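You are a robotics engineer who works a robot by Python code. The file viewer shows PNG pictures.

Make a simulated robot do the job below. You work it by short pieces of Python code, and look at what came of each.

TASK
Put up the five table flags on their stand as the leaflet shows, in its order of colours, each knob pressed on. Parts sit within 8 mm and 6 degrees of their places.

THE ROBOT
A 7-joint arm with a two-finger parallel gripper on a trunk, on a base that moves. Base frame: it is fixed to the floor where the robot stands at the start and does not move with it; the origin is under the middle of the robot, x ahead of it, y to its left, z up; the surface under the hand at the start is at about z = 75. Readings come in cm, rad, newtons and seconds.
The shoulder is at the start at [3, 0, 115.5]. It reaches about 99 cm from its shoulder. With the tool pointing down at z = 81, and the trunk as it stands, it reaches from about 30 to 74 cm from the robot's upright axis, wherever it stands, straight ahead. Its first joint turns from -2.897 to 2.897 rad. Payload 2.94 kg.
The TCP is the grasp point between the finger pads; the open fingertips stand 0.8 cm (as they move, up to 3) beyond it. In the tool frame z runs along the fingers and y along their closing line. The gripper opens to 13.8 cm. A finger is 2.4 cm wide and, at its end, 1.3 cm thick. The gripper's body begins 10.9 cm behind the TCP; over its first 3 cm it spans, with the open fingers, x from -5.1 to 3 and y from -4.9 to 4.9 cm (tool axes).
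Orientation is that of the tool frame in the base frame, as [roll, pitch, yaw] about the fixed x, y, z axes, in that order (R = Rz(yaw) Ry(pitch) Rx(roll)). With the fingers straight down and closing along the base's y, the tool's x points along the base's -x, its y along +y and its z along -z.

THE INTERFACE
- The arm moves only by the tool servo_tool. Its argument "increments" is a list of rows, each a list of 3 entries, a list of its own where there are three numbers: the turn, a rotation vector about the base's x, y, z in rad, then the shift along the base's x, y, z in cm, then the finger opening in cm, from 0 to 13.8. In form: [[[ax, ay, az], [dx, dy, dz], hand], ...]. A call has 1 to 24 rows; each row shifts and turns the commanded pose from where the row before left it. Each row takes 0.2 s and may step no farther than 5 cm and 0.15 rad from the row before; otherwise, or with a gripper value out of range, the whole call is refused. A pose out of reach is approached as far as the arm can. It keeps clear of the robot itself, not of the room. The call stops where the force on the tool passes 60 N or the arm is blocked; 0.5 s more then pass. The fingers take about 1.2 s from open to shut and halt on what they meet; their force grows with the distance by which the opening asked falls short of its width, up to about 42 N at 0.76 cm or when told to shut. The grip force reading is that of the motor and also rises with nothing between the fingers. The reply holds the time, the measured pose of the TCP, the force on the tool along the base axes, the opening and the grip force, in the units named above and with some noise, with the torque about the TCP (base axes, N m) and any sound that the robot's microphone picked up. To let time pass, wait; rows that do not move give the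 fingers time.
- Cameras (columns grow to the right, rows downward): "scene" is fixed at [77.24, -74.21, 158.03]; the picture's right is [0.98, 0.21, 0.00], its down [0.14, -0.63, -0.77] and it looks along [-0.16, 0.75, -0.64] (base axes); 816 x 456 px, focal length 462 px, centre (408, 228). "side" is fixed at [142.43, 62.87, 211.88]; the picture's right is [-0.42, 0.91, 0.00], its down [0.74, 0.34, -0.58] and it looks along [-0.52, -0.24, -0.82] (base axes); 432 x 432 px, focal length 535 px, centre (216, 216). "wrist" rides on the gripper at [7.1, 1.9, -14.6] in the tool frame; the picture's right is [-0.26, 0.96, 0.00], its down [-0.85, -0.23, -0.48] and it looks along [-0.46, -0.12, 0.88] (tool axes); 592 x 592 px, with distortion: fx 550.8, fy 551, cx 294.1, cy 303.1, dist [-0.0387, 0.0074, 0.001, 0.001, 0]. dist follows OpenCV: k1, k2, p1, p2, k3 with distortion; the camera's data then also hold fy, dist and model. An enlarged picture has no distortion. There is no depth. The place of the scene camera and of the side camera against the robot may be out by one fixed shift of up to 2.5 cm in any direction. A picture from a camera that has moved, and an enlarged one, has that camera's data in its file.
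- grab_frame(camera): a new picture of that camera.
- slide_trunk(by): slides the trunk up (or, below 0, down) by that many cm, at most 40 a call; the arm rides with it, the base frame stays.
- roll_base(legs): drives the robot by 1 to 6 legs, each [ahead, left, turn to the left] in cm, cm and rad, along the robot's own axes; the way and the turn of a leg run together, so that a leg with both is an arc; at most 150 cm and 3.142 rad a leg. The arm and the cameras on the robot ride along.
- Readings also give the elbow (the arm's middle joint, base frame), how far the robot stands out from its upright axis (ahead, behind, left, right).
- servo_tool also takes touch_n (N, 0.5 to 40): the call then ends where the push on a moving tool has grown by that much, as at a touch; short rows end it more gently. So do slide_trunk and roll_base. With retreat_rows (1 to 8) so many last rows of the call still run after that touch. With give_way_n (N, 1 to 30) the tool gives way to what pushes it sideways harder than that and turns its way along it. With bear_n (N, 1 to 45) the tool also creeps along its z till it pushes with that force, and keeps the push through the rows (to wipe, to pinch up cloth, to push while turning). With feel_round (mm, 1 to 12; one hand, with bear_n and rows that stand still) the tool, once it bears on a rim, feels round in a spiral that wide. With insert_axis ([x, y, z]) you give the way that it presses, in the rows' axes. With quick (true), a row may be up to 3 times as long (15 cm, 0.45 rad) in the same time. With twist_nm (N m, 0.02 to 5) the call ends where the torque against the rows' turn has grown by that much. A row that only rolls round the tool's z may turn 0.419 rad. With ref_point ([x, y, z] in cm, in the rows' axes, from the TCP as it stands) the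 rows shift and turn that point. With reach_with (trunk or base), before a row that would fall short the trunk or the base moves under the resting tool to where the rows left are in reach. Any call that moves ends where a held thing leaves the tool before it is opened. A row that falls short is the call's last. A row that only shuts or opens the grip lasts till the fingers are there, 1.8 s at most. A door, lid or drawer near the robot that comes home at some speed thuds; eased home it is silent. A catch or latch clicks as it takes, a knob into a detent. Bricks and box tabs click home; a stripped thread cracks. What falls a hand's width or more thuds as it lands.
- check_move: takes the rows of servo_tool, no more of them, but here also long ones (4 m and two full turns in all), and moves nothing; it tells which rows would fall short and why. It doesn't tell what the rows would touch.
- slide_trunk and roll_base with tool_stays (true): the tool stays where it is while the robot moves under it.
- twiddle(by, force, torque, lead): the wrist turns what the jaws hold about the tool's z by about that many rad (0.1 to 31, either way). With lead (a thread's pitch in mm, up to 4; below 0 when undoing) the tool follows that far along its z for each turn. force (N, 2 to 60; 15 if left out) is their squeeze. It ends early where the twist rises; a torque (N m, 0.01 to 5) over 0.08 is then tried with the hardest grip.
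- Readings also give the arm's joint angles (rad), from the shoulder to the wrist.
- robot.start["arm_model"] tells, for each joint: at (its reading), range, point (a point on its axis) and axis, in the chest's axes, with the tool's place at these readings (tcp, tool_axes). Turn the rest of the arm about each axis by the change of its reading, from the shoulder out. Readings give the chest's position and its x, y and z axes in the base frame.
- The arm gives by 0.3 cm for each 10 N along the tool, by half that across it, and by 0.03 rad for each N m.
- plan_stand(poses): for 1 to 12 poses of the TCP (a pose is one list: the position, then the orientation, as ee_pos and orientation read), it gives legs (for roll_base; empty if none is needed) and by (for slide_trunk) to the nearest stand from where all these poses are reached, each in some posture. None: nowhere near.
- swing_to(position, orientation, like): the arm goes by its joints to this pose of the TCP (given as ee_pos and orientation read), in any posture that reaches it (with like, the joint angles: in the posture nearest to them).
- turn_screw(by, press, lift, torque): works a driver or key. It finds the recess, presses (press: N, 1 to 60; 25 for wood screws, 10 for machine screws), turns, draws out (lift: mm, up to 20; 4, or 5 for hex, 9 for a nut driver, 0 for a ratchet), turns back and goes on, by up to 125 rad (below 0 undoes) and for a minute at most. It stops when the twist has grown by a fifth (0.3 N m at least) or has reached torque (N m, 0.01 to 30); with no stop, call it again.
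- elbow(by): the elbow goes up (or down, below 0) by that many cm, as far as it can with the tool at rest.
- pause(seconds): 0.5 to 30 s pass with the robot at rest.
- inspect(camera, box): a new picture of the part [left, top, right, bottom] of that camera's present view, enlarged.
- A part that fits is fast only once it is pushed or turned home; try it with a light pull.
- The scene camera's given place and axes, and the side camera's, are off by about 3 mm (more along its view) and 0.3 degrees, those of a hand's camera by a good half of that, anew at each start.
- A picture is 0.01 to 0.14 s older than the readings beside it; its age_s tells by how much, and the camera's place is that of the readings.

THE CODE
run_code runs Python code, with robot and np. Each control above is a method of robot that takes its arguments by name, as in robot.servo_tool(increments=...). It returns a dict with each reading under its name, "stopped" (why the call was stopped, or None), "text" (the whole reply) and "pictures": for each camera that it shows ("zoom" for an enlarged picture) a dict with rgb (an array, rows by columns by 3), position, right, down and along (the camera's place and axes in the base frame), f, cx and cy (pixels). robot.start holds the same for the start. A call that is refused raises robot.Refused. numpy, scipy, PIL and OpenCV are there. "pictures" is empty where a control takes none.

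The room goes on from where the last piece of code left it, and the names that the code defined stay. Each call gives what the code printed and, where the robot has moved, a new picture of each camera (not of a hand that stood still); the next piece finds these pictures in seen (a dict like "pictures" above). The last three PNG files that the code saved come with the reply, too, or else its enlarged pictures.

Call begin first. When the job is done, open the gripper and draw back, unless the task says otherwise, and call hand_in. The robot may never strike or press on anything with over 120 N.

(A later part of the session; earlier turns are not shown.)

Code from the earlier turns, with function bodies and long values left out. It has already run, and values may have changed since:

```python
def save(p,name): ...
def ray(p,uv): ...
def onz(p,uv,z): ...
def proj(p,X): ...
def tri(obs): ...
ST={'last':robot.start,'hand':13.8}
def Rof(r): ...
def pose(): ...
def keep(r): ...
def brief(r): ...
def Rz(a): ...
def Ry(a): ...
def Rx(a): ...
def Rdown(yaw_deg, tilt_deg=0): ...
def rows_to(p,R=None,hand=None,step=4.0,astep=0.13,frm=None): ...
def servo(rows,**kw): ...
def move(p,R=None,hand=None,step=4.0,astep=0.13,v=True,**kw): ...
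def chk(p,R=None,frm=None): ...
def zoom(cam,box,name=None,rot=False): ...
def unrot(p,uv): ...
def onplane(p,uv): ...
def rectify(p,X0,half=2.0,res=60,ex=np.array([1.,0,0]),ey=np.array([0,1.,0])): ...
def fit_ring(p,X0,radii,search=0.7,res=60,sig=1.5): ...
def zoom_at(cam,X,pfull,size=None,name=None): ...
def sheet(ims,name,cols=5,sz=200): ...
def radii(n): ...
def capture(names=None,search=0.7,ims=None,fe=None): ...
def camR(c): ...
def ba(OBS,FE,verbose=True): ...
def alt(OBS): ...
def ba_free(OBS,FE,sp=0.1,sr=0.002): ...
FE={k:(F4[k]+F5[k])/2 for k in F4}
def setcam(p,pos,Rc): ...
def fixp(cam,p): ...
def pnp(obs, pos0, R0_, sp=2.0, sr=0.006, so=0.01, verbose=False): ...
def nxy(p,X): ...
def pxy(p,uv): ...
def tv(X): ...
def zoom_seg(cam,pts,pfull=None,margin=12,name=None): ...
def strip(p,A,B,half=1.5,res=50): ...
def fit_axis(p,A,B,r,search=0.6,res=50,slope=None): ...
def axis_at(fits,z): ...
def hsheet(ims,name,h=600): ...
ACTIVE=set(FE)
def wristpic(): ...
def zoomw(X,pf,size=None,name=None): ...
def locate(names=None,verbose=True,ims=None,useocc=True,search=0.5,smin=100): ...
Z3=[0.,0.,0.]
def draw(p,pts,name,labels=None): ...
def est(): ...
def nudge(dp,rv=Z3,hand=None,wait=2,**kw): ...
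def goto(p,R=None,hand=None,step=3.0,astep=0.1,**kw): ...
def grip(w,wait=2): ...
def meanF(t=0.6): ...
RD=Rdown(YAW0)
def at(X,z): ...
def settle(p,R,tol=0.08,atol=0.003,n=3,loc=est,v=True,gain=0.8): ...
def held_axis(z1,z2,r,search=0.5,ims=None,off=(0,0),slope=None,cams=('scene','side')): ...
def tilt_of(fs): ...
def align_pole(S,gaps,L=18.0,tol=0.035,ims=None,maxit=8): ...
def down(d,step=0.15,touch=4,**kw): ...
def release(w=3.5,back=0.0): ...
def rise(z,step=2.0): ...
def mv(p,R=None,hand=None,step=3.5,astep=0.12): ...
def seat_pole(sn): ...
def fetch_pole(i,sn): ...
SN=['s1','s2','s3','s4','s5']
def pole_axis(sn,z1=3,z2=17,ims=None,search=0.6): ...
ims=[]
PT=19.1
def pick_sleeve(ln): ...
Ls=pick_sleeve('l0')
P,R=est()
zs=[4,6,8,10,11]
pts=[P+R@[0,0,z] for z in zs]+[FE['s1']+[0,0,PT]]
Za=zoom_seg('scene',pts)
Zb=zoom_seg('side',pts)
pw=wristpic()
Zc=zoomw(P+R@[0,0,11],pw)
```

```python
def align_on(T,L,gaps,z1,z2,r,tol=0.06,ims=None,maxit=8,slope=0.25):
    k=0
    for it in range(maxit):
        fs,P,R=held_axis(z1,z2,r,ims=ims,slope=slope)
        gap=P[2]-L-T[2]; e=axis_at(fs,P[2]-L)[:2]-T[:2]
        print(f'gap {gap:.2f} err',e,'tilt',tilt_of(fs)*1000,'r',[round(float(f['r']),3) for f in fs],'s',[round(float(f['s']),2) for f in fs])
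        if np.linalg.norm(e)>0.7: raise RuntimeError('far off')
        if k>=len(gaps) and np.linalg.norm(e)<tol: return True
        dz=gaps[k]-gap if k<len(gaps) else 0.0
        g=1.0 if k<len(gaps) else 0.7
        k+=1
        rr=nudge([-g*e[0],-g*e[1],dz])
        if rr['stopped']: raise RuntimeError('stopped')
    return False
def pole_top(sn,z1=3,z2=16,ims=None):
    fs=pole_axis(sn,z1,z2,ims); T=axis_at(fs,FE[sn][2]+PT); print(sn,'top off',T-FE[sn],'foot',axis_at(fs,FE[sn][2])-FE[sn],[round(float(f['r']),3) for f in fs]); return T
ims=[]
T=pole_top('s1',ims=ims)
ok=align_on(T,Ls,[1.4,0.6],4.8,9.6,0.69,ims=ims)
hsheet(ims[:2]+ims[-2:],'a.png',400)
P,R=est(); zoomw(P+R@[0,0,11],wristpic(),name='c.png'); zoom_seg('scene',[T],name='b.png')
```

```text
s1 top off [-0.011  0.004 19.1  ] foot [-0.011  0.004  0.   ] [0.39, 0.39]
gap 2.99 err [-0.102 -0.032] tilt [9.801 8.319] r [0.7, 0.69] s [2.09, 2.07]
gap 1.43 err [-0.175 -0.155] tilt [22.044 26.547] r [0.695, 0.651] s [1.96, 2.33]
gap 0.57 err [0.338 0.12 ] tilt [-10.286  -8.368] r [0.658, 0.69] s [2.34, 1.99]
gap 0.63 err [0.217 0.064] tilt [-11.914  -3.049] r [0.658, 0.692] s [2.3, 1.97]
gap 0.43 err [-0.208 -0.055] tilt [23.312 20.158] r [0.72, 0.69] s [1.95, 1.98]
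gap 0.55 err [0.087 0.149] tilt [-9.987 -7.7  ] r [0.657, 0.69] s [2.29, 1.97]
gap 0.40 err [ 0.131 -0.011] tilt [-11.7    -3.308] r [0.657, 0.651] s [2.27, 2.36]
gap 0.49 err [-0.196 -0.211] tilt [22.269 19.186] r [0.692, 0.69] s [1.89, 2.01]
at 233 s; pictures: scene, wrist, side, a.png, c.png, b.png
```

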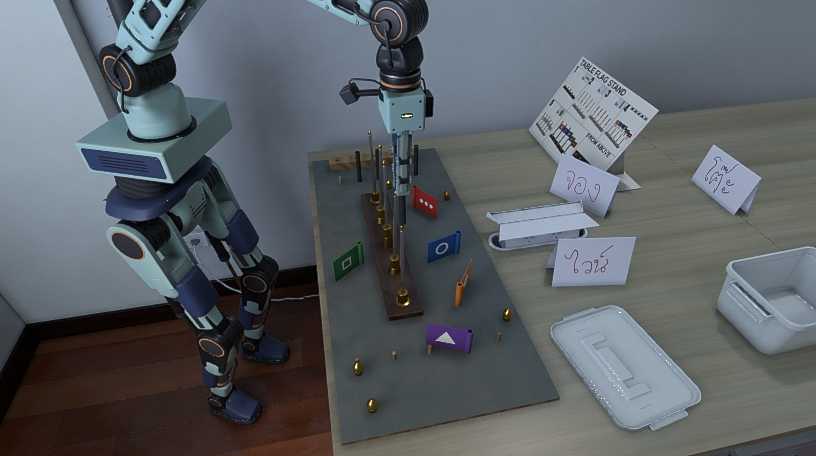

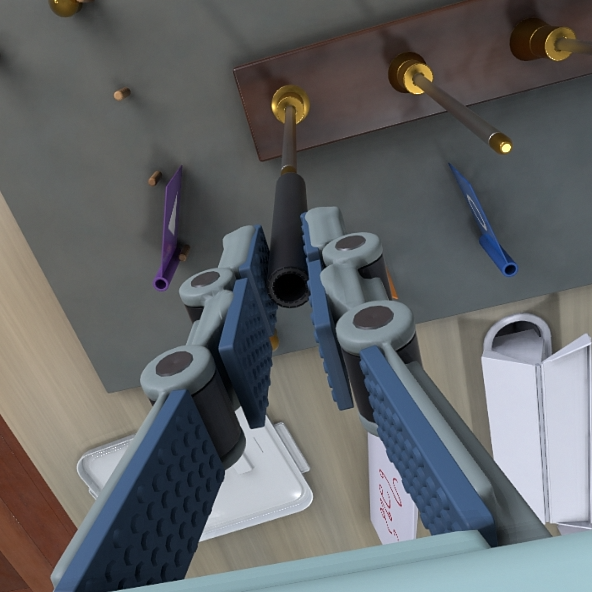

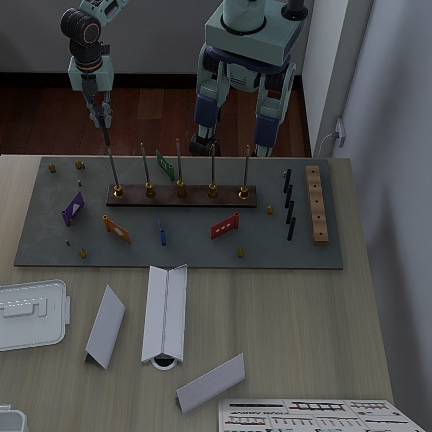

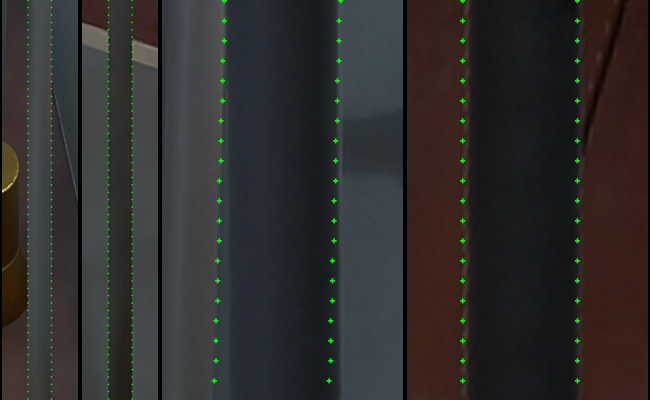

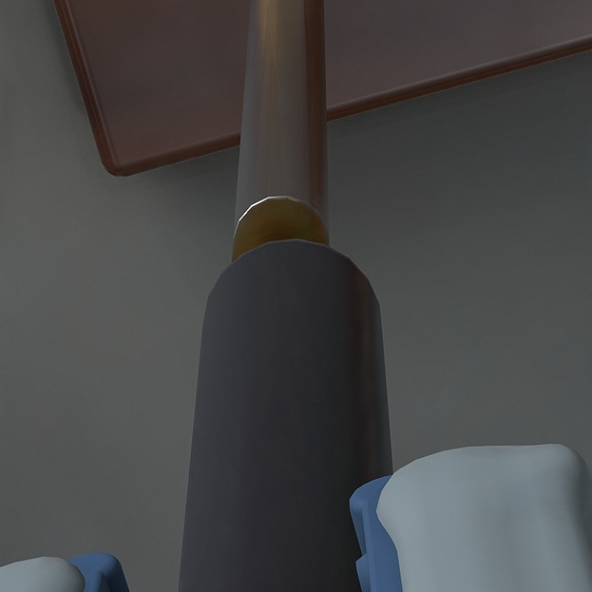

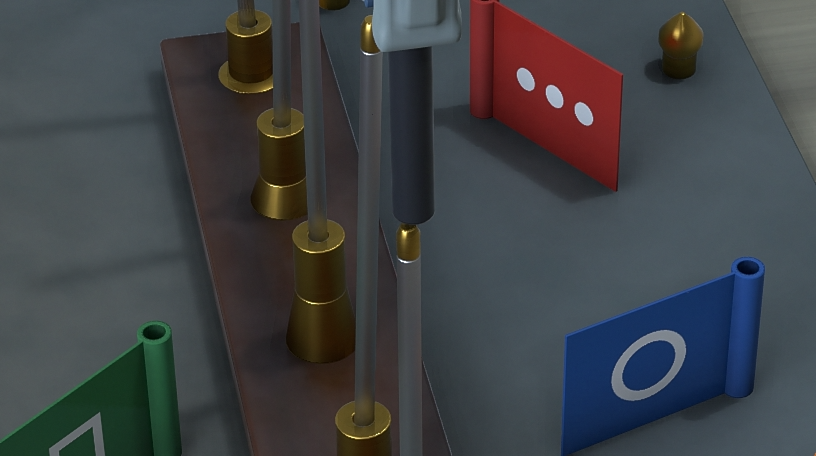

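```python
ims=[]
ok=align_on(T,Ls,[],4.8,9.8,0.653,ims=ims,slope=0.06); print(ok)
hsheet(ims[-4:],'a.png',400)
P,R=est(); zoomw(P+R@[0,0,11],wristpic(),name='c.png'); zoom_seg('scene',[T],name='b.png')
```

```text
gap 0.45 err [0.153 0.117] tilt [-11.024  -3.144] r [0.66, 0.653] s [2.29, 2.37]
gap 0.50 err [0.05  0.101] tilt [-8.384 -6.156] r [0.656, 0.65] s [2.27, 2.38]
gap 0.57 err [-0.018 -0.031] tilt [-11.932  -3.476] r [0.66, 0.651] s [2.32, 2.36]
True
at 234 s; pictures: scene, wrist, side, a.png, c.png, b.png
```

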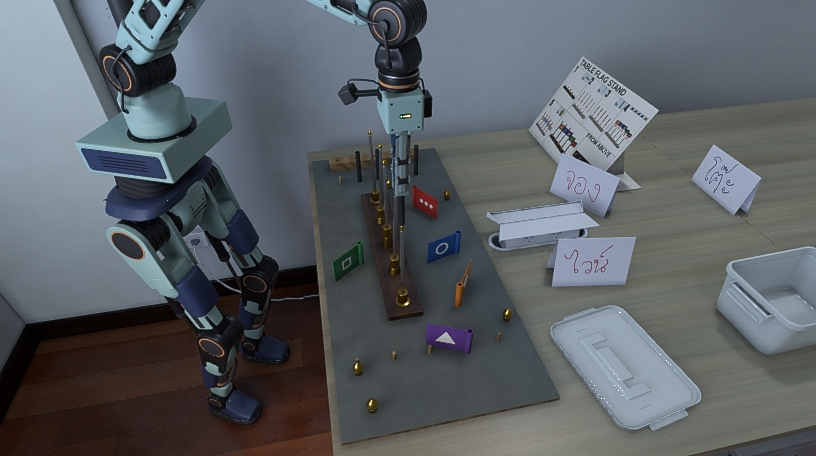

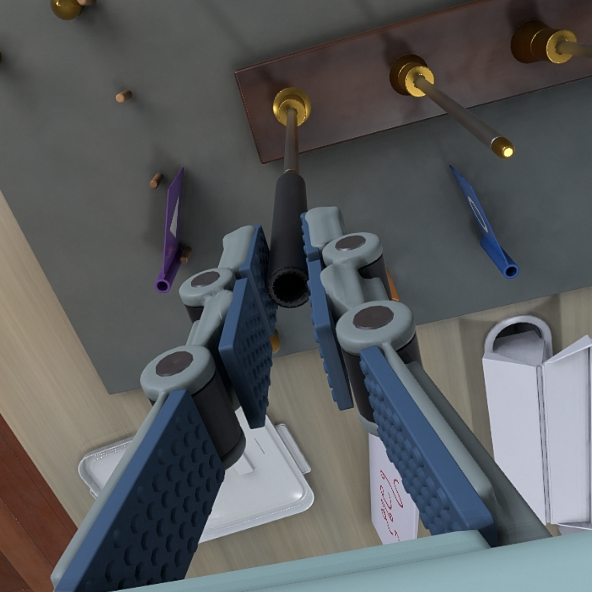

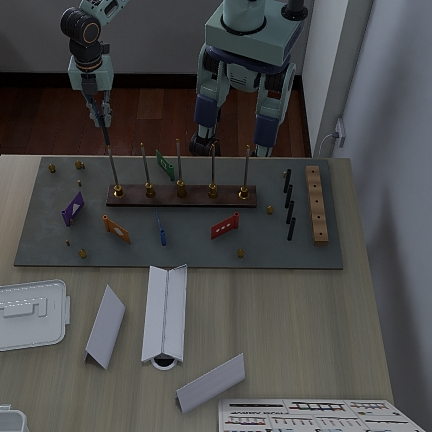

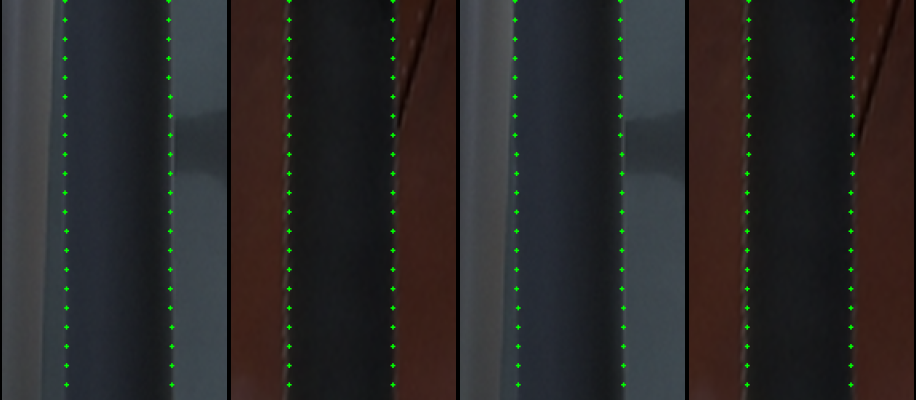

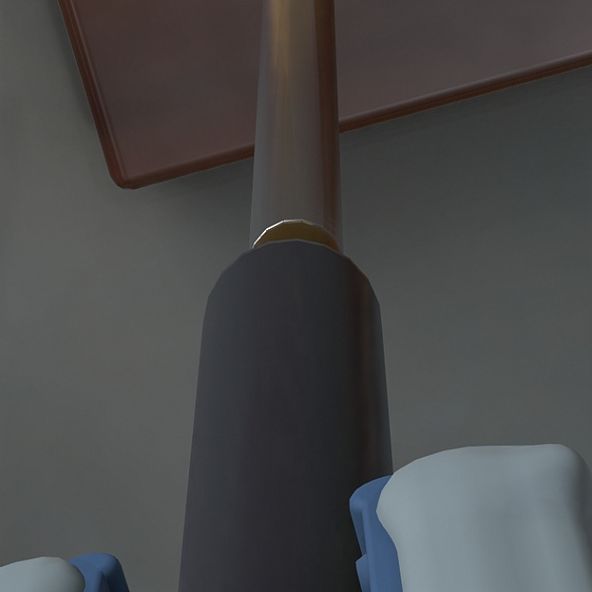

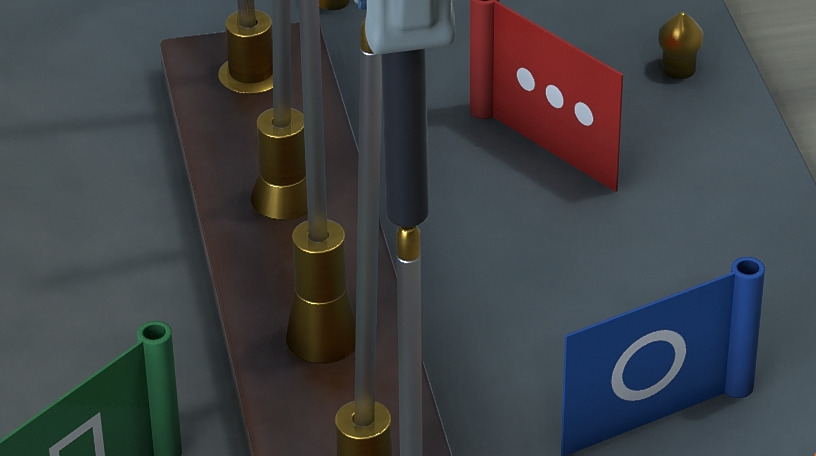

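```python
def slide(dxy,d,step=0.4,touch=5):
    n=int(np.ceil(d/step)); r=servo([[Z3,[float(dxy[0])/n,float(dxy[1])/n,-float(d)/n],float(ST['hand'])]]*n,touch_n=touch); brief(r); return r
def thread_sleeve(sn,T,L):
    S_=FE[sn]
    r=down(2.2)
    if r['stopped']: raise RuntimeError('tip touch')
    r=slide(S_[:2]-T[:2],2.5,0.25)
    if r['stopped']: raise RuntimeError('touch 2')
    gap=r['ee_pos'][2]-L-S_[2]
    r=slide([0,0],gap-4,0.5)
    if r['stopped']: raise RuntimeError('touch 3')
    fs,P,R=held_axis(4.8,9.8,0.653,slope=0.06); e=axis_at(fs,P[2]-L)[:2]-S_[:2]; print('err',e,'tilt',tilt_of(fs)*1000,[round(float(f['r']),3) for f in fs])
    r=slide([0,0],3.0,0.4)
    if r['stopped']: raise RuntimeError('touch 4')
    r=down(1.8,0.12,3); print('gap',r['ee_pos'][2]-L-S_[2])
    return r
r=thread_sleeve('s1',T,Ls)
zoom_seg('scene',[FE['s1']],name='b.png')
```

```text
t 237.4 pos [ 60.98  -7.55 108.99] ori [ 3.139  0.003 -2.719] F [1.0, 0.1, 0.0] M [0.01, 0.03, 0.01] open 1.4 ff 24.2 stop None
t 239.7 pos [ 60.69  -7.53 106.51] ori [ 3.139  0.003 -2.719] F [0.1, 0.6, -0.2] M [0.04, -0.01, 0.0] open 1.4 ff 25.1 stop None
t 244.5 pos [60.93 -7.43 95.53] ori [ 3.141  0.003 -2.719] F [0.1, -0.8, 0.5] M [0.03, -0.03, 0.04] open 1.4 ff 24.0 stop None
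err [0.06  0.075] tilt [-15.577  -5.958] [0.688, 0.681]
t 246.6 pos [60.84 -7.5  92.37] ori [ 3.141  0.003 -2.719] F [0.4, 0.1, 0.0] M [-0.03, 0.01, 0.0] open 1.4 ff 24.0 stop None
STOPPED: stopped in row 12: the force on the tool changed by as much as was asked; the commanded pose now lies on the row's line, as far along as the tool got
t 249.6 pos [60.85 -7.55 91.53] ori [ 3.141  0.003 -2.719] F [0.0, -0.4, 0.8] M [-0.02, -0.03, 0.03] open 1.4 ff 24.3 stop stopped in row 12: the force on the tool changed by as much as was asked; the commanded pose now lies on the row's line, as far along as the tool got
gap -0.08221439579291712
at 250 s; pictures: scene, wrist, side, b.png
```

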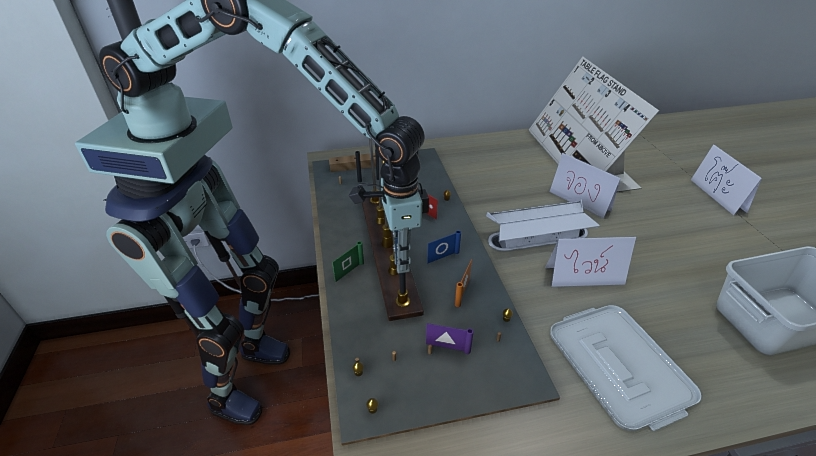

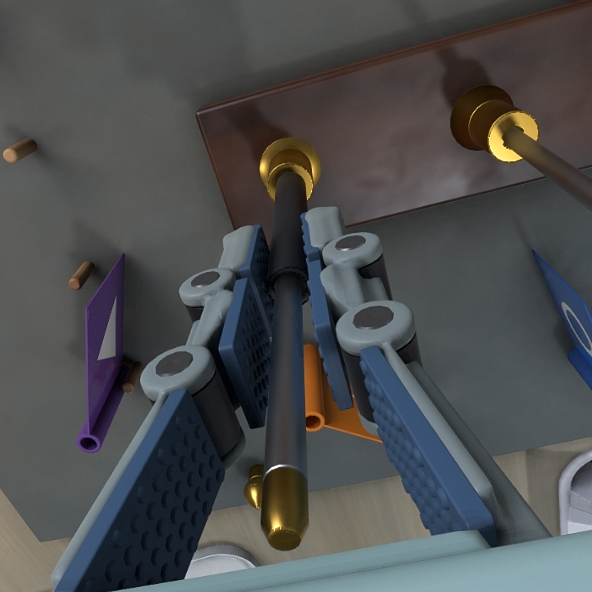

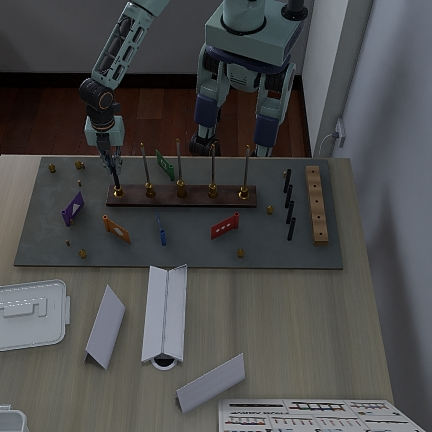

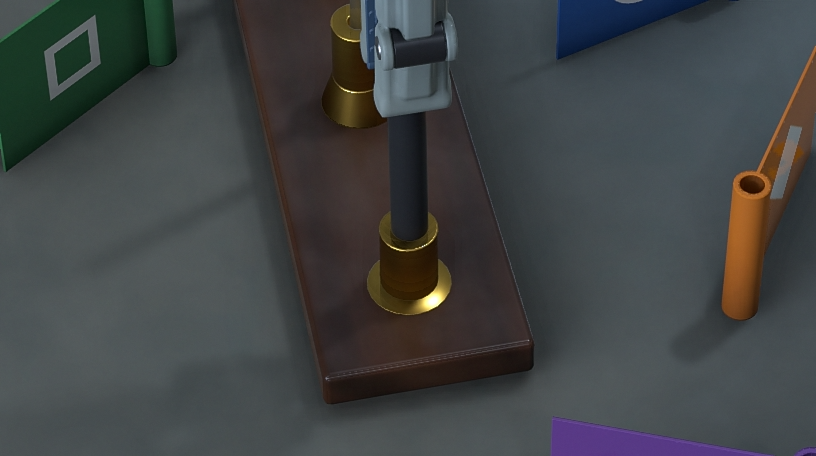

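```python
_fit_axis=fit_axis
def held_axis(z1,z2,r,search=0.5,ims=None,off=(0,0),slope=None,cams=('scene','side')):
    P,R=est(); A=P+R@[off[0],off[1],z1];B=P+R@[off[0],off[1],z2]
    fs=[]
    for c in cams:
        z=zoom_seg(c,[A,B])
        rs=[r] if r<0.5 else [r,r+0.03]
        fs.append(max((fit_axis(z,A,B,x,search,slope=slope) for x in rs),key=lambda f:f['s']))
    if ims is not None: ims+=[f['vis'] for f in fs]
    return fs,P,R
def bring_sleeve(ln,sn):
    global T,Ls
    mv(at(FE[ln],109),RD,hand=3.8)
    ims=[]; T=pole_top(sn,ims=ims)
    Ls=pick_sleeve(ln)-0.05; print('L',Ls)
    rise(117.5,3)
    mv(at(T,117.5),RD)
    goto(at(T,T[2]+Ls+2.6),RD,step=2,n=1,atol=0.008,tol=0.2)
    ok=align_on(T,Ls,[1.3,0.6],4.8,9.8,0.653,ims=ims,slope=0.06,tol=0.07); print(ok)
    hsheet(ims[:2]+ims[-2:],'a.png',400)
    P,R=est(); zoomw(P+R@[0,0,11],wristpic(),name='c.png'); zoom_seg('scene',[T],name='b.png')
release(3.8); rise(109)
bring_sleeve('l1','s2')
```

```text
t 250.7 pos [60.85 -7.54 91.53] ori [ 3.141  0.003 -2.719] F [-0.3, 0.2, -0.5] M [0.0, 0.02, -0.03] open 3.81 ff 0.1 stop None
t 253.0 pos [ 60.71  -7.54 108.86] ori [ 3.141  0.003 -2.719] F [0.0, 0.0, 0.3] M [-0.01, -0.01, 0.03] open 3.81 ff 0.1 stop None
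t 256.6 pos [ 36.7   39.24 109.03] ori [-3.136  0.002 -2.717] F [0.1, 0.1, 0.5] M [0.04, 0.02, 0.0] open 3.81 ff 0.0 stop None
s2 top off [ 0.667  0.134 19.1  ] foot [0.039 0.03  0.   ] [0.399, 0.391]
settled 1 err [-0.026  0.053 -0.017] [-1.778  3.225  2.118]
settled 2 err [-0.014 -0.005 -0.083] [ 4.233 -1.824  2.411]
t 262.9 pos [36.6  39.19 86.47] ori [ 3.138  0.004 -2.717] F [0.4, 0.0, 0.5] M [0.02, -0.01, 0.01] open 2.02 ff 0.0 stop None
t 264.1 pos [36.6  39.19 86.46] ori [ 3.138  0.004 -2.717] F [0.1, 0.0, -1.3] M [-0.01, 0.01, 0.01] open 1.4 ff 24.7 stop None
t 266.4 pos [36.68 39.08 90.27] ori [ 3.138  0.004 -2.717] F [-0.3, 0.1, 0.3] M [0.0, 0.02, -0.01] open 1.4 ff 25.1 stop None
L 10.422342009962716
t 268.9 pos [ 36.57  39.19 117.37] ori [ 3.138  0.004 -2.717] F [-0.4, -0.2, 0.4] M [-0.01, -0.01, 0.03] open 1.4 ff 24.8 stop None
t 271.9 pos [ 57.37   1.36 117.49] ori [ 3.139  0.001 -2.717] F [-0.1, 0.6, 0.0] M [-0.03, -0.04, -0.01] open 1.4 ff 24.0 stop None
settled 1 err [ 0.014  0.105 -0.029] [-3.92   5.393  1.009]
gap 2.57 err [-0.075  0.071] tilt [11.677  1.481] r [0.681, 0.645] s [2.51, 2.3]
gap 1.29 err [-0.099  0.017] tilt [19.18   6.328] r [0.684, 0.647] s [2.41, 2.27]
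gap 0.62 err [0.058 0.057] tilt [ 7.185 -2.314] r [0.65, 0.649] s [2.31, 2.28]
gap 0.60 err [ 0.065 -0.065] tilt [ 7.603 -4.107] r [0.659, 0.647] s [2.2, 2.28]
gap 0.61 err [-0.077 -0.027] tilt [21.282 14.532] r [0.682, 0.65] s [2.52, 2.27]
gap 0.61 err [-0.084 -0.03 ] tilt [22.575 15.422] r [0.682, 0.65] s [2.39, 2.29]
gap 0.65 err [0.032 0.034] tilt [11.534 -1.011] r [0.65, 0.648] s [2.28, 2.28]
True
at 278 s; pictures: scene, wrist, side, a.png, c.png, b.png
```

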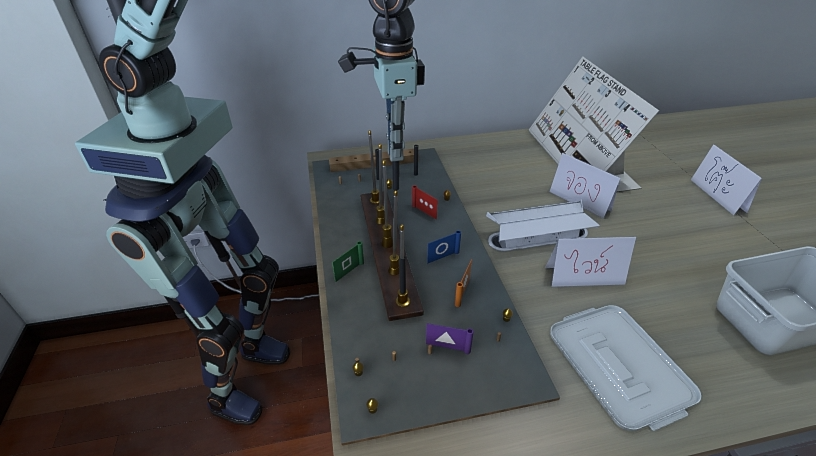

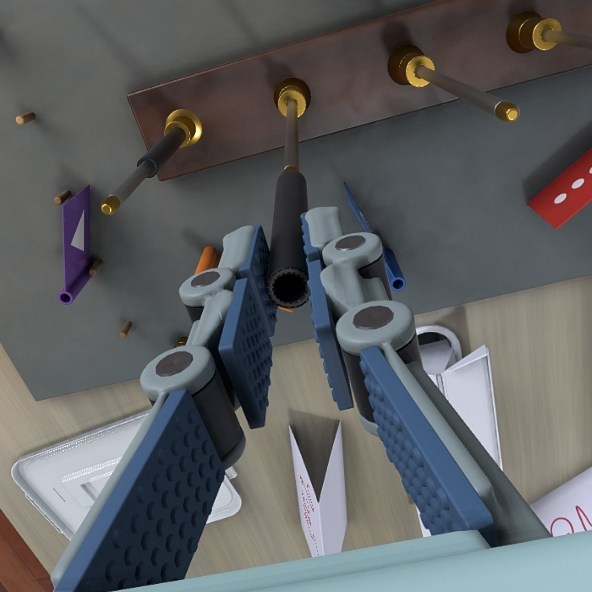

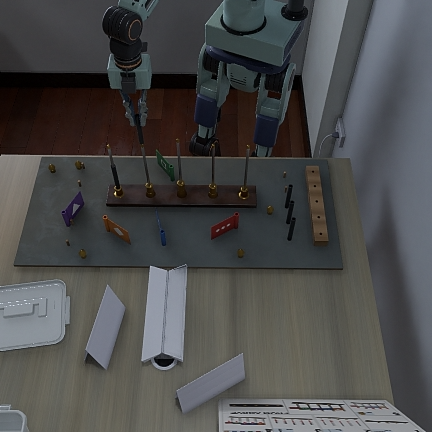

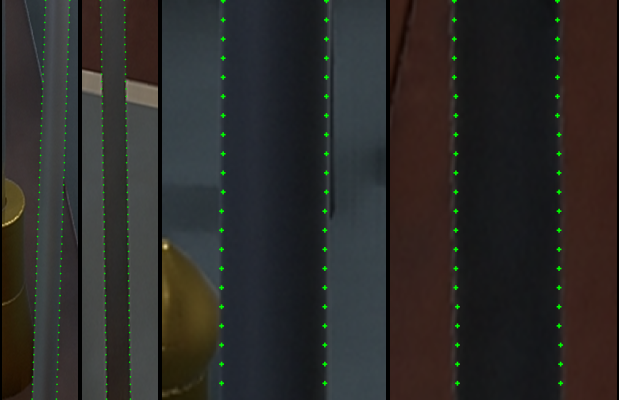

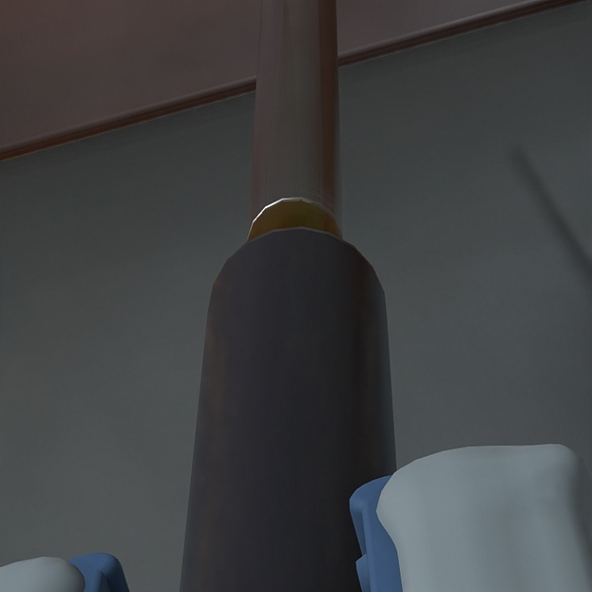

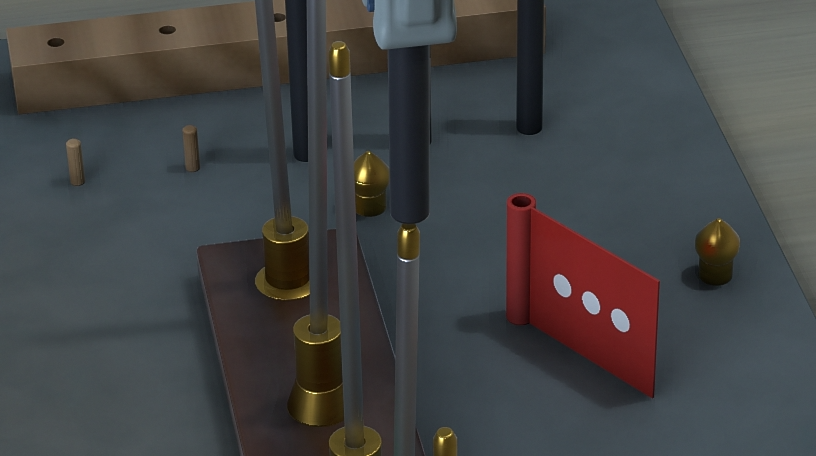

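```python
def held_axis(z1,z2,r,search=0.5,ims=None,off=(0,0),slope=None,cams=('scene','side')):
    P,R=est(); A=P+R@[off[0],off[1],z1];B=P+R@[off[0],off[1],z2]
    fs=[fit_axis(zoom_seg(c,[A,B]),A,B,r,search,slope=slope) for c in cams]
    if ims is not None: ims+=[f['vis'] for f in fs]
    return fs,P,R
def finish_sleeve(sn):
    r=thread_sleeve(sn,T,Ls)
    gap=r['ee_pos'][2]-Ls-FE[sn][2]
    if not r['stopped'] or abs(gap)>0.3: raise RuntimeError('seat')
    release(3.8); rise(109)
finish_sleeve('s2')
bring_sleeve('l2','s3')
```

```text
t 281.1 pos [ 57.66   1.54 110.22] ori [-3.141 -0.006 -2.718] F [-0.4, 0.0, -0.3] M [-0.02, -0.01, -0.02] open 1.4 ff 24.4 stop None
t 283.5 pos [ 56.97   1.48 107.92] ori [-3.141 -0.006 -2.718] F [-0.4, -0.4, 0.1] M [0.0, 0.03, -0.03] open 1.4 ff 24.7 stop None
t 288.5 pos [57.18  1.47 96.84] ori [-3.141 -0.006 -2.718] F [0.3, -0.6, 0.0] M [0.01, 0.03, -0.01] open 1.4 ff 24.2 stop None
err [0.169 0.07 ] tilt [15.591 10.088] [0.672, 0.68]
t 290.6 pos [57.14  1.54 93.76] ori [-3.141 -0.006 -2.718] F [-0.6, -0.2, -0.3] M [0.01, 0.01, -0.01] open 1.4 ff 25.1 stop None
STOPPED: stopped in row 10: the force on the tool changed by as much as was asked; the commanded pose now lies on the row's line, as far along as the tool got
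t 293.1 pos [56.96  1.53 93.  ] ori [-3.141 -0.006 -2.718] F [-0.4, -0.2, 1.4] M [0.0, 0.04, 0.0] open 1.4 ff 24.0 stop stopped in row 10: the force on the tool changed by as much as was asked; the commanded pose now lies on the row's line, as far along as the tool got
gap 0.11449426497135562
t 294.6 pos [57.1   1.55 92.97] ori [-3.141 -0.006 -2.718] F [-0.3, 0.4, -0.1] M [-0.02, 0.01, 0.0] open 3.82 ff 0.1 stop None
t 296.8 pos [ 57.16   1.39 108.89] ori [ 3.141 -0.006 -2.716] F [-0.2, 0.5, 0.6] M [0.02, 0.01, 0.0] open 3.82 ff 0.1 stop None
t 299.8 pos [ 41.84  41.97 108.97] ori [-3.137  0.004 -2.721] F [0.2, -0.3, -1.0] M [0.02, 0.02, -0.03] open 3.82 ff 0.0 stop None
s3 top off [-0.052  0.016 19.1  ] foot [-0.023  0.033  0.   ] [0.4, 0.4]
settled 1 err [-0.089 -0.112 -0.096] [-1.59   5.536 -1.71 ]
settled 2 err [ 0.092 -0.005 -0.02 ] [ 0.37  -1.8   -2.338]
t 305.2 pos [42.14 41.68 86.53] ori [ 3.141 -0.008 -2.723] F [0.9, -0.8, 0.7] M [-0.01, 0.0, -0.02] open 2.06 ff 0.6 stop None
t 306.6 pos [42.17 41.53 86.57] ori [ 3.141 -0.008 -2.723] F [0.4, 0.9, -0.1] M [-0.03, 0.0, -0.03] open 1.39 ff 24.4 stop None
t 308.9 pos [42.12 41.52 90.33] ori [ 3.141 -0.008 -2.723] F [0.0, 0.4, -0.3] M [0.01, -0.01, 0.01] open 1.39 ff 24.4 stop None
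L 10.517939087981429
t 311.3 pos [ 42.08  41.73 117.29] ori [ 3.141 -0.008 -2.723] F [0.7, 0.7, -0.7] M [-0.02, -0.02, 0.01] open 1.39 ff 24.0 stop None
t 313.7 pos [ 53.    10.35 117.35] ori [-3.14   0.002 -2.72 ] F [-0.3, 0.0, 0.0] M [-0.02, 0.02, 0.01] open 1.39 ff 24.6 stop None
settled 0 err [-0.127  0.013  0.122] [-3.594 -2.277  6.236]
gap 2.72 err [-0.103  0.055] tilt [-4.092 -8.687] r [0.677, 0.642] s [3.75, 2.46]
gap 1.37 err [-0.104 -0.052] tilt [-0.444 -5.812] r [0.68, 0.643] s [3.49, 2.38]
gap 0.68 err [ 0.116 -0.003] tilt [-7.539 -9.97 ] r [0.671, 0.645] s [2.97, 2.36]
gap 0.67 err [ 0.022 -0.031] tilt [-6.082 -8.439] r [0.673, 0.645] s [3.05, 2.36]
True
at 317 s; pictures: scene, wrist, side, a.png, c.png, b.png
```

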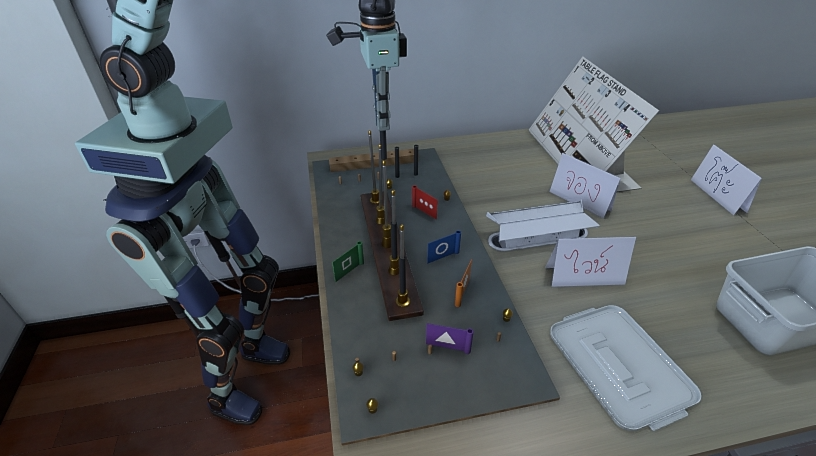

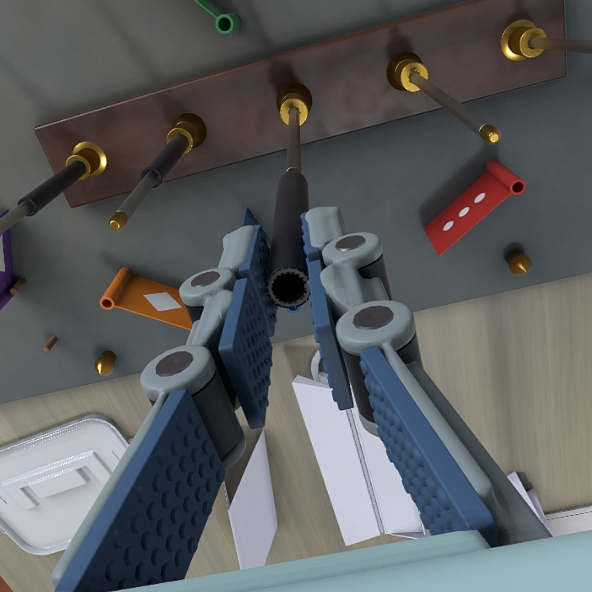

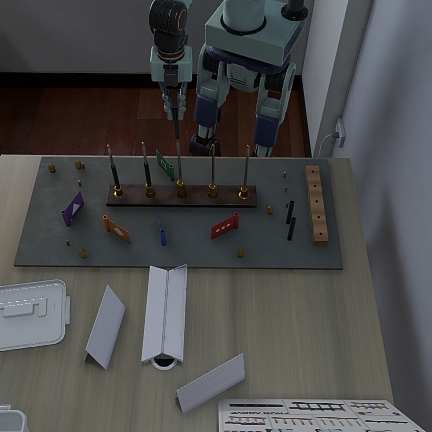

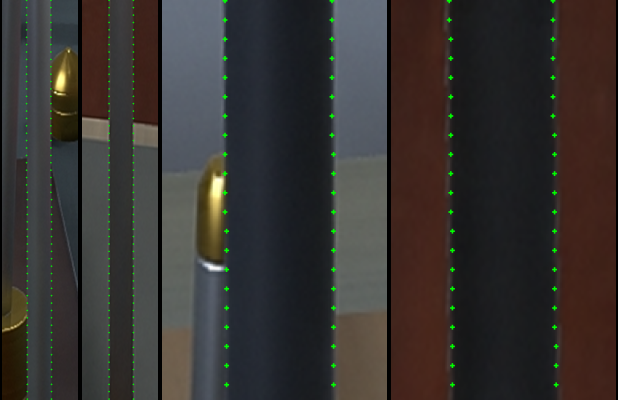

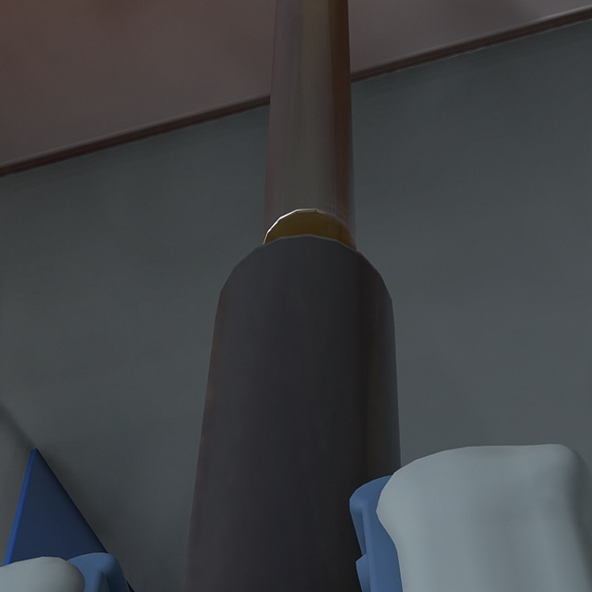

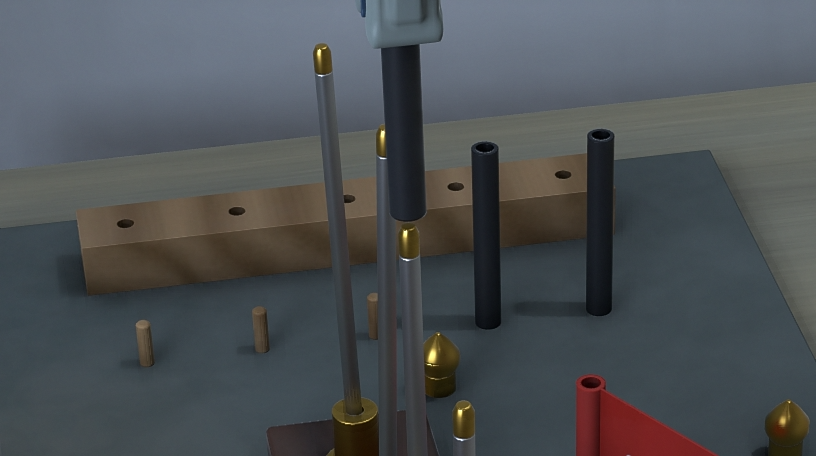

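```python
finish_sleeve('s3')
bring_sleeve('l3','s4')
```

```text
t 319.9 pos [ 52.8   10.23 111.96] ori [-3.138  0.001 -2.713] F [1.1, 1.3, -0.6] M [-0.01, -0.01, 0.01] open 1.39 ff 24.4 stop None
t 322.4 pos [ 52.94  10.24 109.49] ori [-3.138  0.001 -2.713] F [-0.2, 0.3, -1.1] M [0.01, 0.04, 0.0] open 1.39 ff 24.7 stop None
t 327.4 pos [52.77 10.27 98.28] ori [-3.138  0.001 -2.713] F [0.6, -0.4, 0.1] M [0.0, 0.03, -0.03] open 1.39 ff 24.1 stop None
err [-0.026 -0.034] tilt [-0.69 -6.05] [0.66, 0.679]
t 329.4 pos [52.87 10.31 95.24] ori [-3.138  0.001 -2.713] F [-0.1, -0.4, -0.7] M [0.0, 0.0, 0.01] open 1.39 ff 24.3 stop None
STOPPED: stopped in row 11: the force on the tool changed by as much as was asked; the commanded pose now lies on the row's line, as far along as the tool got
t 332.1 pos [52.82 10.1  94.33] ori [-3.14   0.001 -2.713] F [-0.7, -0.9, -0.1] M [0.02, 0.03, 0.0] open 1.39 ff 24.8 stop stopped in row 11: the force on the tool changed by as much as was asked; the commanded pose now lies on the row's line, as far along as the tool got
gap -0.05740494753412406
t 333.2 pos [52.83 10.08 94.33] ori [-3.14   0.001 -2.713] F [0.2, -0.6, -0.3] M [-0.02, 0.01, -0.01] open 3.83 ff 0.2 stop None
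t 335.3 pos [ 52.84  10.17 108.9 ] ori [-3.14   0.001 -2.713] F [0.1, 0.2, -0.2] M [-0.01, 0.03, 0.03] open 3.77 ff 0.0 stop None
t 337.7 pos [ 47.65  44.05 109.03] ori [ 3.14  -0.001 -2.723] F [-0.8, -0.2, 0.4] M [0.01, -0.02, 0.02] open 3.77 ff 0.0 stop None
s4 top off [ 0.592  0.374 19.1  ] foot [0.04  0.036 0.   ] [0.394, 0.393]
settled 1 err [ 0.047 -0.062  0.037] [ 1.845  3.906 -2.679]
settled 2 err [-0.014  0.001 -0.051] [4.913 1.74  1.006]
t 343.7 pos [47.47 44.19 86.5 ] ori [ 3.135  0.    -2.718] F [0.0, 0.4, 0.4] M [0.01, 0.03, 0.02] open 2.0 ff 0.2 stop None
t 344.9 pos [47.47 44.18 86.49] ori [ 3.135  0.    -2.718] F [-0.2, 0.7, 0.0] M [-0.01, -0.01, -0.03] open 1.4 ff 24.2 stop None
t 347.2 pos [47.46 44.08 90.26] ori [ 3.135  0.    -2.718] F [-0.2, -0.2, -0.3] M [0.0, 0.02, 0.02] open 1.4 ff 23.9 stop None
L 10.438192820333565
t 349.6 pos [ 47.55  44.15 117.45] ori [ 3.135  0.    -2.718] F [-0.6, 0.4, 0.5] M [0.01, -0.02, -0.03] open 1.4 ff 23.5 stop None
t 351.7 pos [ 49.24  19.56 117.37] ori [-3.139  0.008 -2.724] F [0.0, -0.5, -0.5] M [-0.03, 0.01, -0.04] open 1.4 ff 23.5 stop None
settled 0 err [0.055 0.097 0.029] [-6.747  2.203  2.827]
gap 2.63 err [-0.01   0.027] tilt [ 5.818 -5.945] r [0.68, 0.665] s [4.21, 2.38]
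gap 1.35 err [ 0.024 -0.002] tilt [2.497 6.741] r [0.68, 0.66] s [4.1, 2.34]
gap 0.69 err [ 0.06  -0.018] tilt [ 0.065 13.081] r [0.68, 0.669] s [4.07, 2.4]
True
at 354 s; pictures: scene, wrist, side, a.png, c.png, b.png
```

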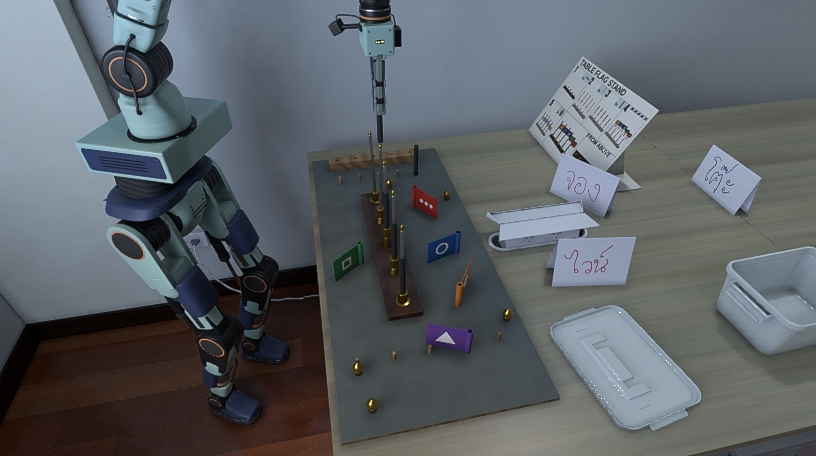

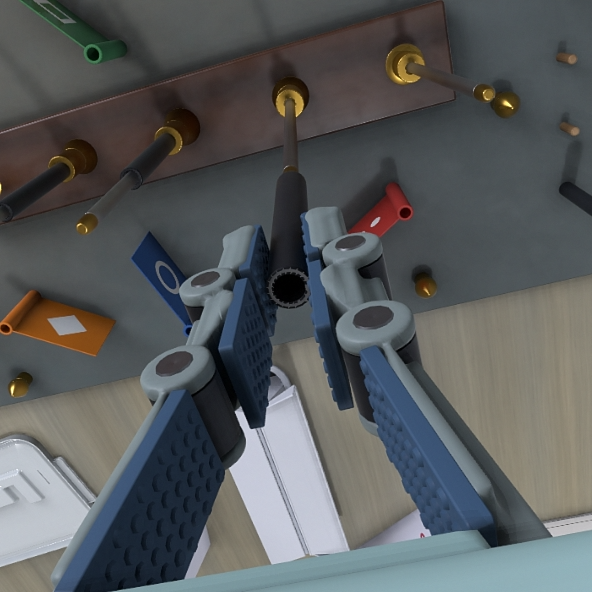

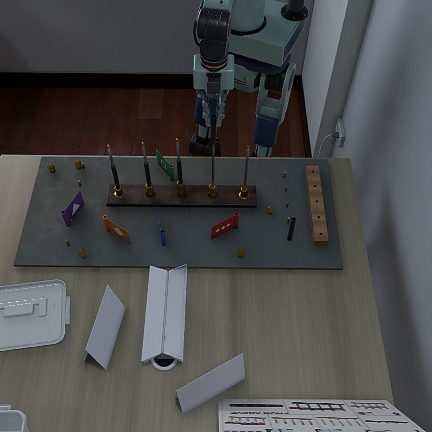

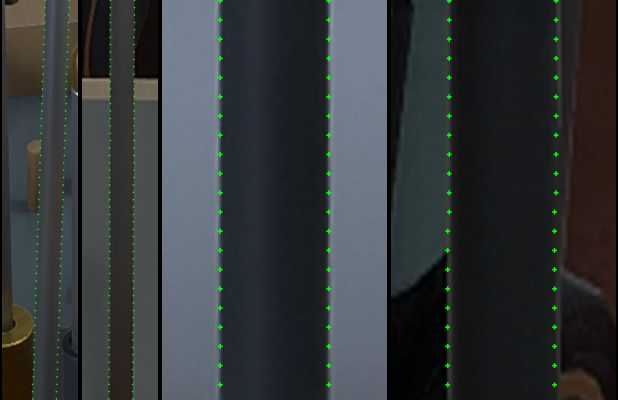

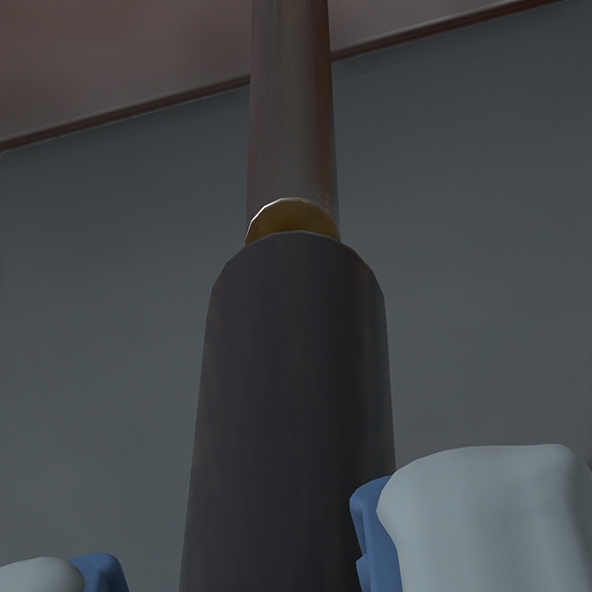

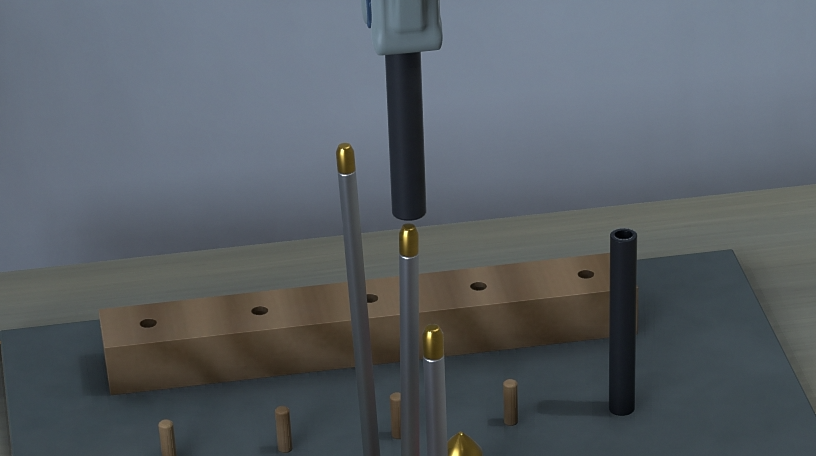

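```python
finish_sleeve('s4')
c=chk(at(FE['l4'],117.5),RD); print(c)
if 'every row' in c: bring_sleeve('l4','s5')
```

```text
t 357.3 pos [ 49.49  19.7  110.38] ori [-3.137 -0.006 -2.716] F [-0.3, 0.3, 0.2] M [-0.02, 0.02, 0.03] open 1.4 ff 24.4 stop None
t 359.7 pos [ 48.99  19.36 107.74] ori [-3.137 -0.006 -2.716] F [0.0, 0.5, 0.1] M [-0.01, 0.04, 0.02] open 1.4 ff 23.9 stop None
t 364.6 pos [48.9  19.27 97.15] ori [-3.137 -0.006 -2.716] F [-0.8, 0.2, -0.1] M [-0.01, 0.0, -0.06] open 1.4 ff 24.0 stop None
err [0.074 0.017] tilt [2.884 6.895] [0.68, 0.67]
t 366.7 pos [48.9  19.41 94.05] ori [-3.137 -0.006 -2.716] F [1.4, -0.1, -0.5] M [0.03, 0.02, 0.0] open 1.4 ff 24.3 stop None
STOPPED: stopped in row 15: the force on the tool changed by as much as was asked; the commanded pose now lies on the row's line, as far along as the tool got
t 370.1 pos [48.94 19.33 92.95] ori [-3.137 -0.006 -2.716] F [-0.2, 0.4, -0.3] M [0.01, -0.01, 0.0] open 1.4 ff 23.7 stop stopped in row 15: the force on the tool changed by as much as was asked; the commanded pose now lies on the row's line, as far along as the tool got
gap 0.03185200673304678
t 371.7 pos [48.94 19.33 92.95] ori [-3.137 -0.006 -2.716] F [0.0, -0.1, 0.2] M [-0.01, 0.03, 0.02] open 3.79 ff 0.1 stop None
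t 373.9 pos [ 48.86  19.32 108.85] ori [-3.137 -0.004 -2.716] F [0.3, 0.3, -0.8] M [-0.01, 0.02, 0.0] open 3.79 ff 0.2 stop None
every row is in reach
t 376.1 pos [ 53.11  46.44 109.09] ori [-3.138 -0.001 -2.715] F [1.0, 0.3, 0.5] M [0.03, 0.0, 0.0] open 3.79 ff 0.1 stop None
s5 top off [-0.537  0.06  19.1  ] foot [-0.057  0.022  0.   ] [0.393, 0.386]
settled 0 err [-0.03   0.039 -0.008] [ 5.046  2.428 -5.296]
settled 3 err [-0.045 -0.138  0.051] [ 4.469 -3.085 -3.178]
t 382.0 pos [52.97 46.46 86.55] ori [ 3.138  0.004 -2.722] F [0.5, 1.1, -0.7] M [0.0, -0.01, 0.02] open 2.05 ff 0.1 stop None
t 383.2 pos [52.98 46.46 86.54] ori [ 3.138  0.004 -2.722] F [-0.3, -0.7, 0.1] M [0.0, 0.03, 0.0] open 1.4 ff 24.3 stop None
t 385.5 pos [53.14 46.44 90.09] ori [ 3.138  0.003 -2.722] F [-0.1, -0.5, -0.8] M [0.06, -0.01, -0.01] open 1.4 ff 24.5 stop None
L 10.540901085390981
t 388.0 pos [ 52.85  46.33 117.64] ori [ 3.138  0.004 -2.722] F [0.0, -0.9, 0.4] M [-0.01, -0.02, 0.04] open 1.4 ff 24.0 stop None
t 389.6 pos [ 44.5   28.46 117.49] ori [-3.14   0.001 -2.72 ] F [0.3, -0.7, 0.4] M [-0.01, -0.01, 0.03] open 1.4 ff 24.3 stop None
settled 1 err [-0.063 -0.203  0.023] [5.188 0.923 7.861]
gap 2.62 err [-0.121 -0.063] tilt [  3.21  -12.304] r [0.68, 0.642] s [4.15, 2.36]
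gap 1.47 err [-0.022 -0.008] tilt [  3.053 -14.695] r [0.68, 0.643] s [4.12, 2.37]
gap 0.45 err [0.04  0.006] tilt [  8.031 -11.63 ] r [0.679, 0.645] s [4.16, 2.36]
True
at 393 s; pictures: scene, wrist, side, a.png, c.png, b.png
```

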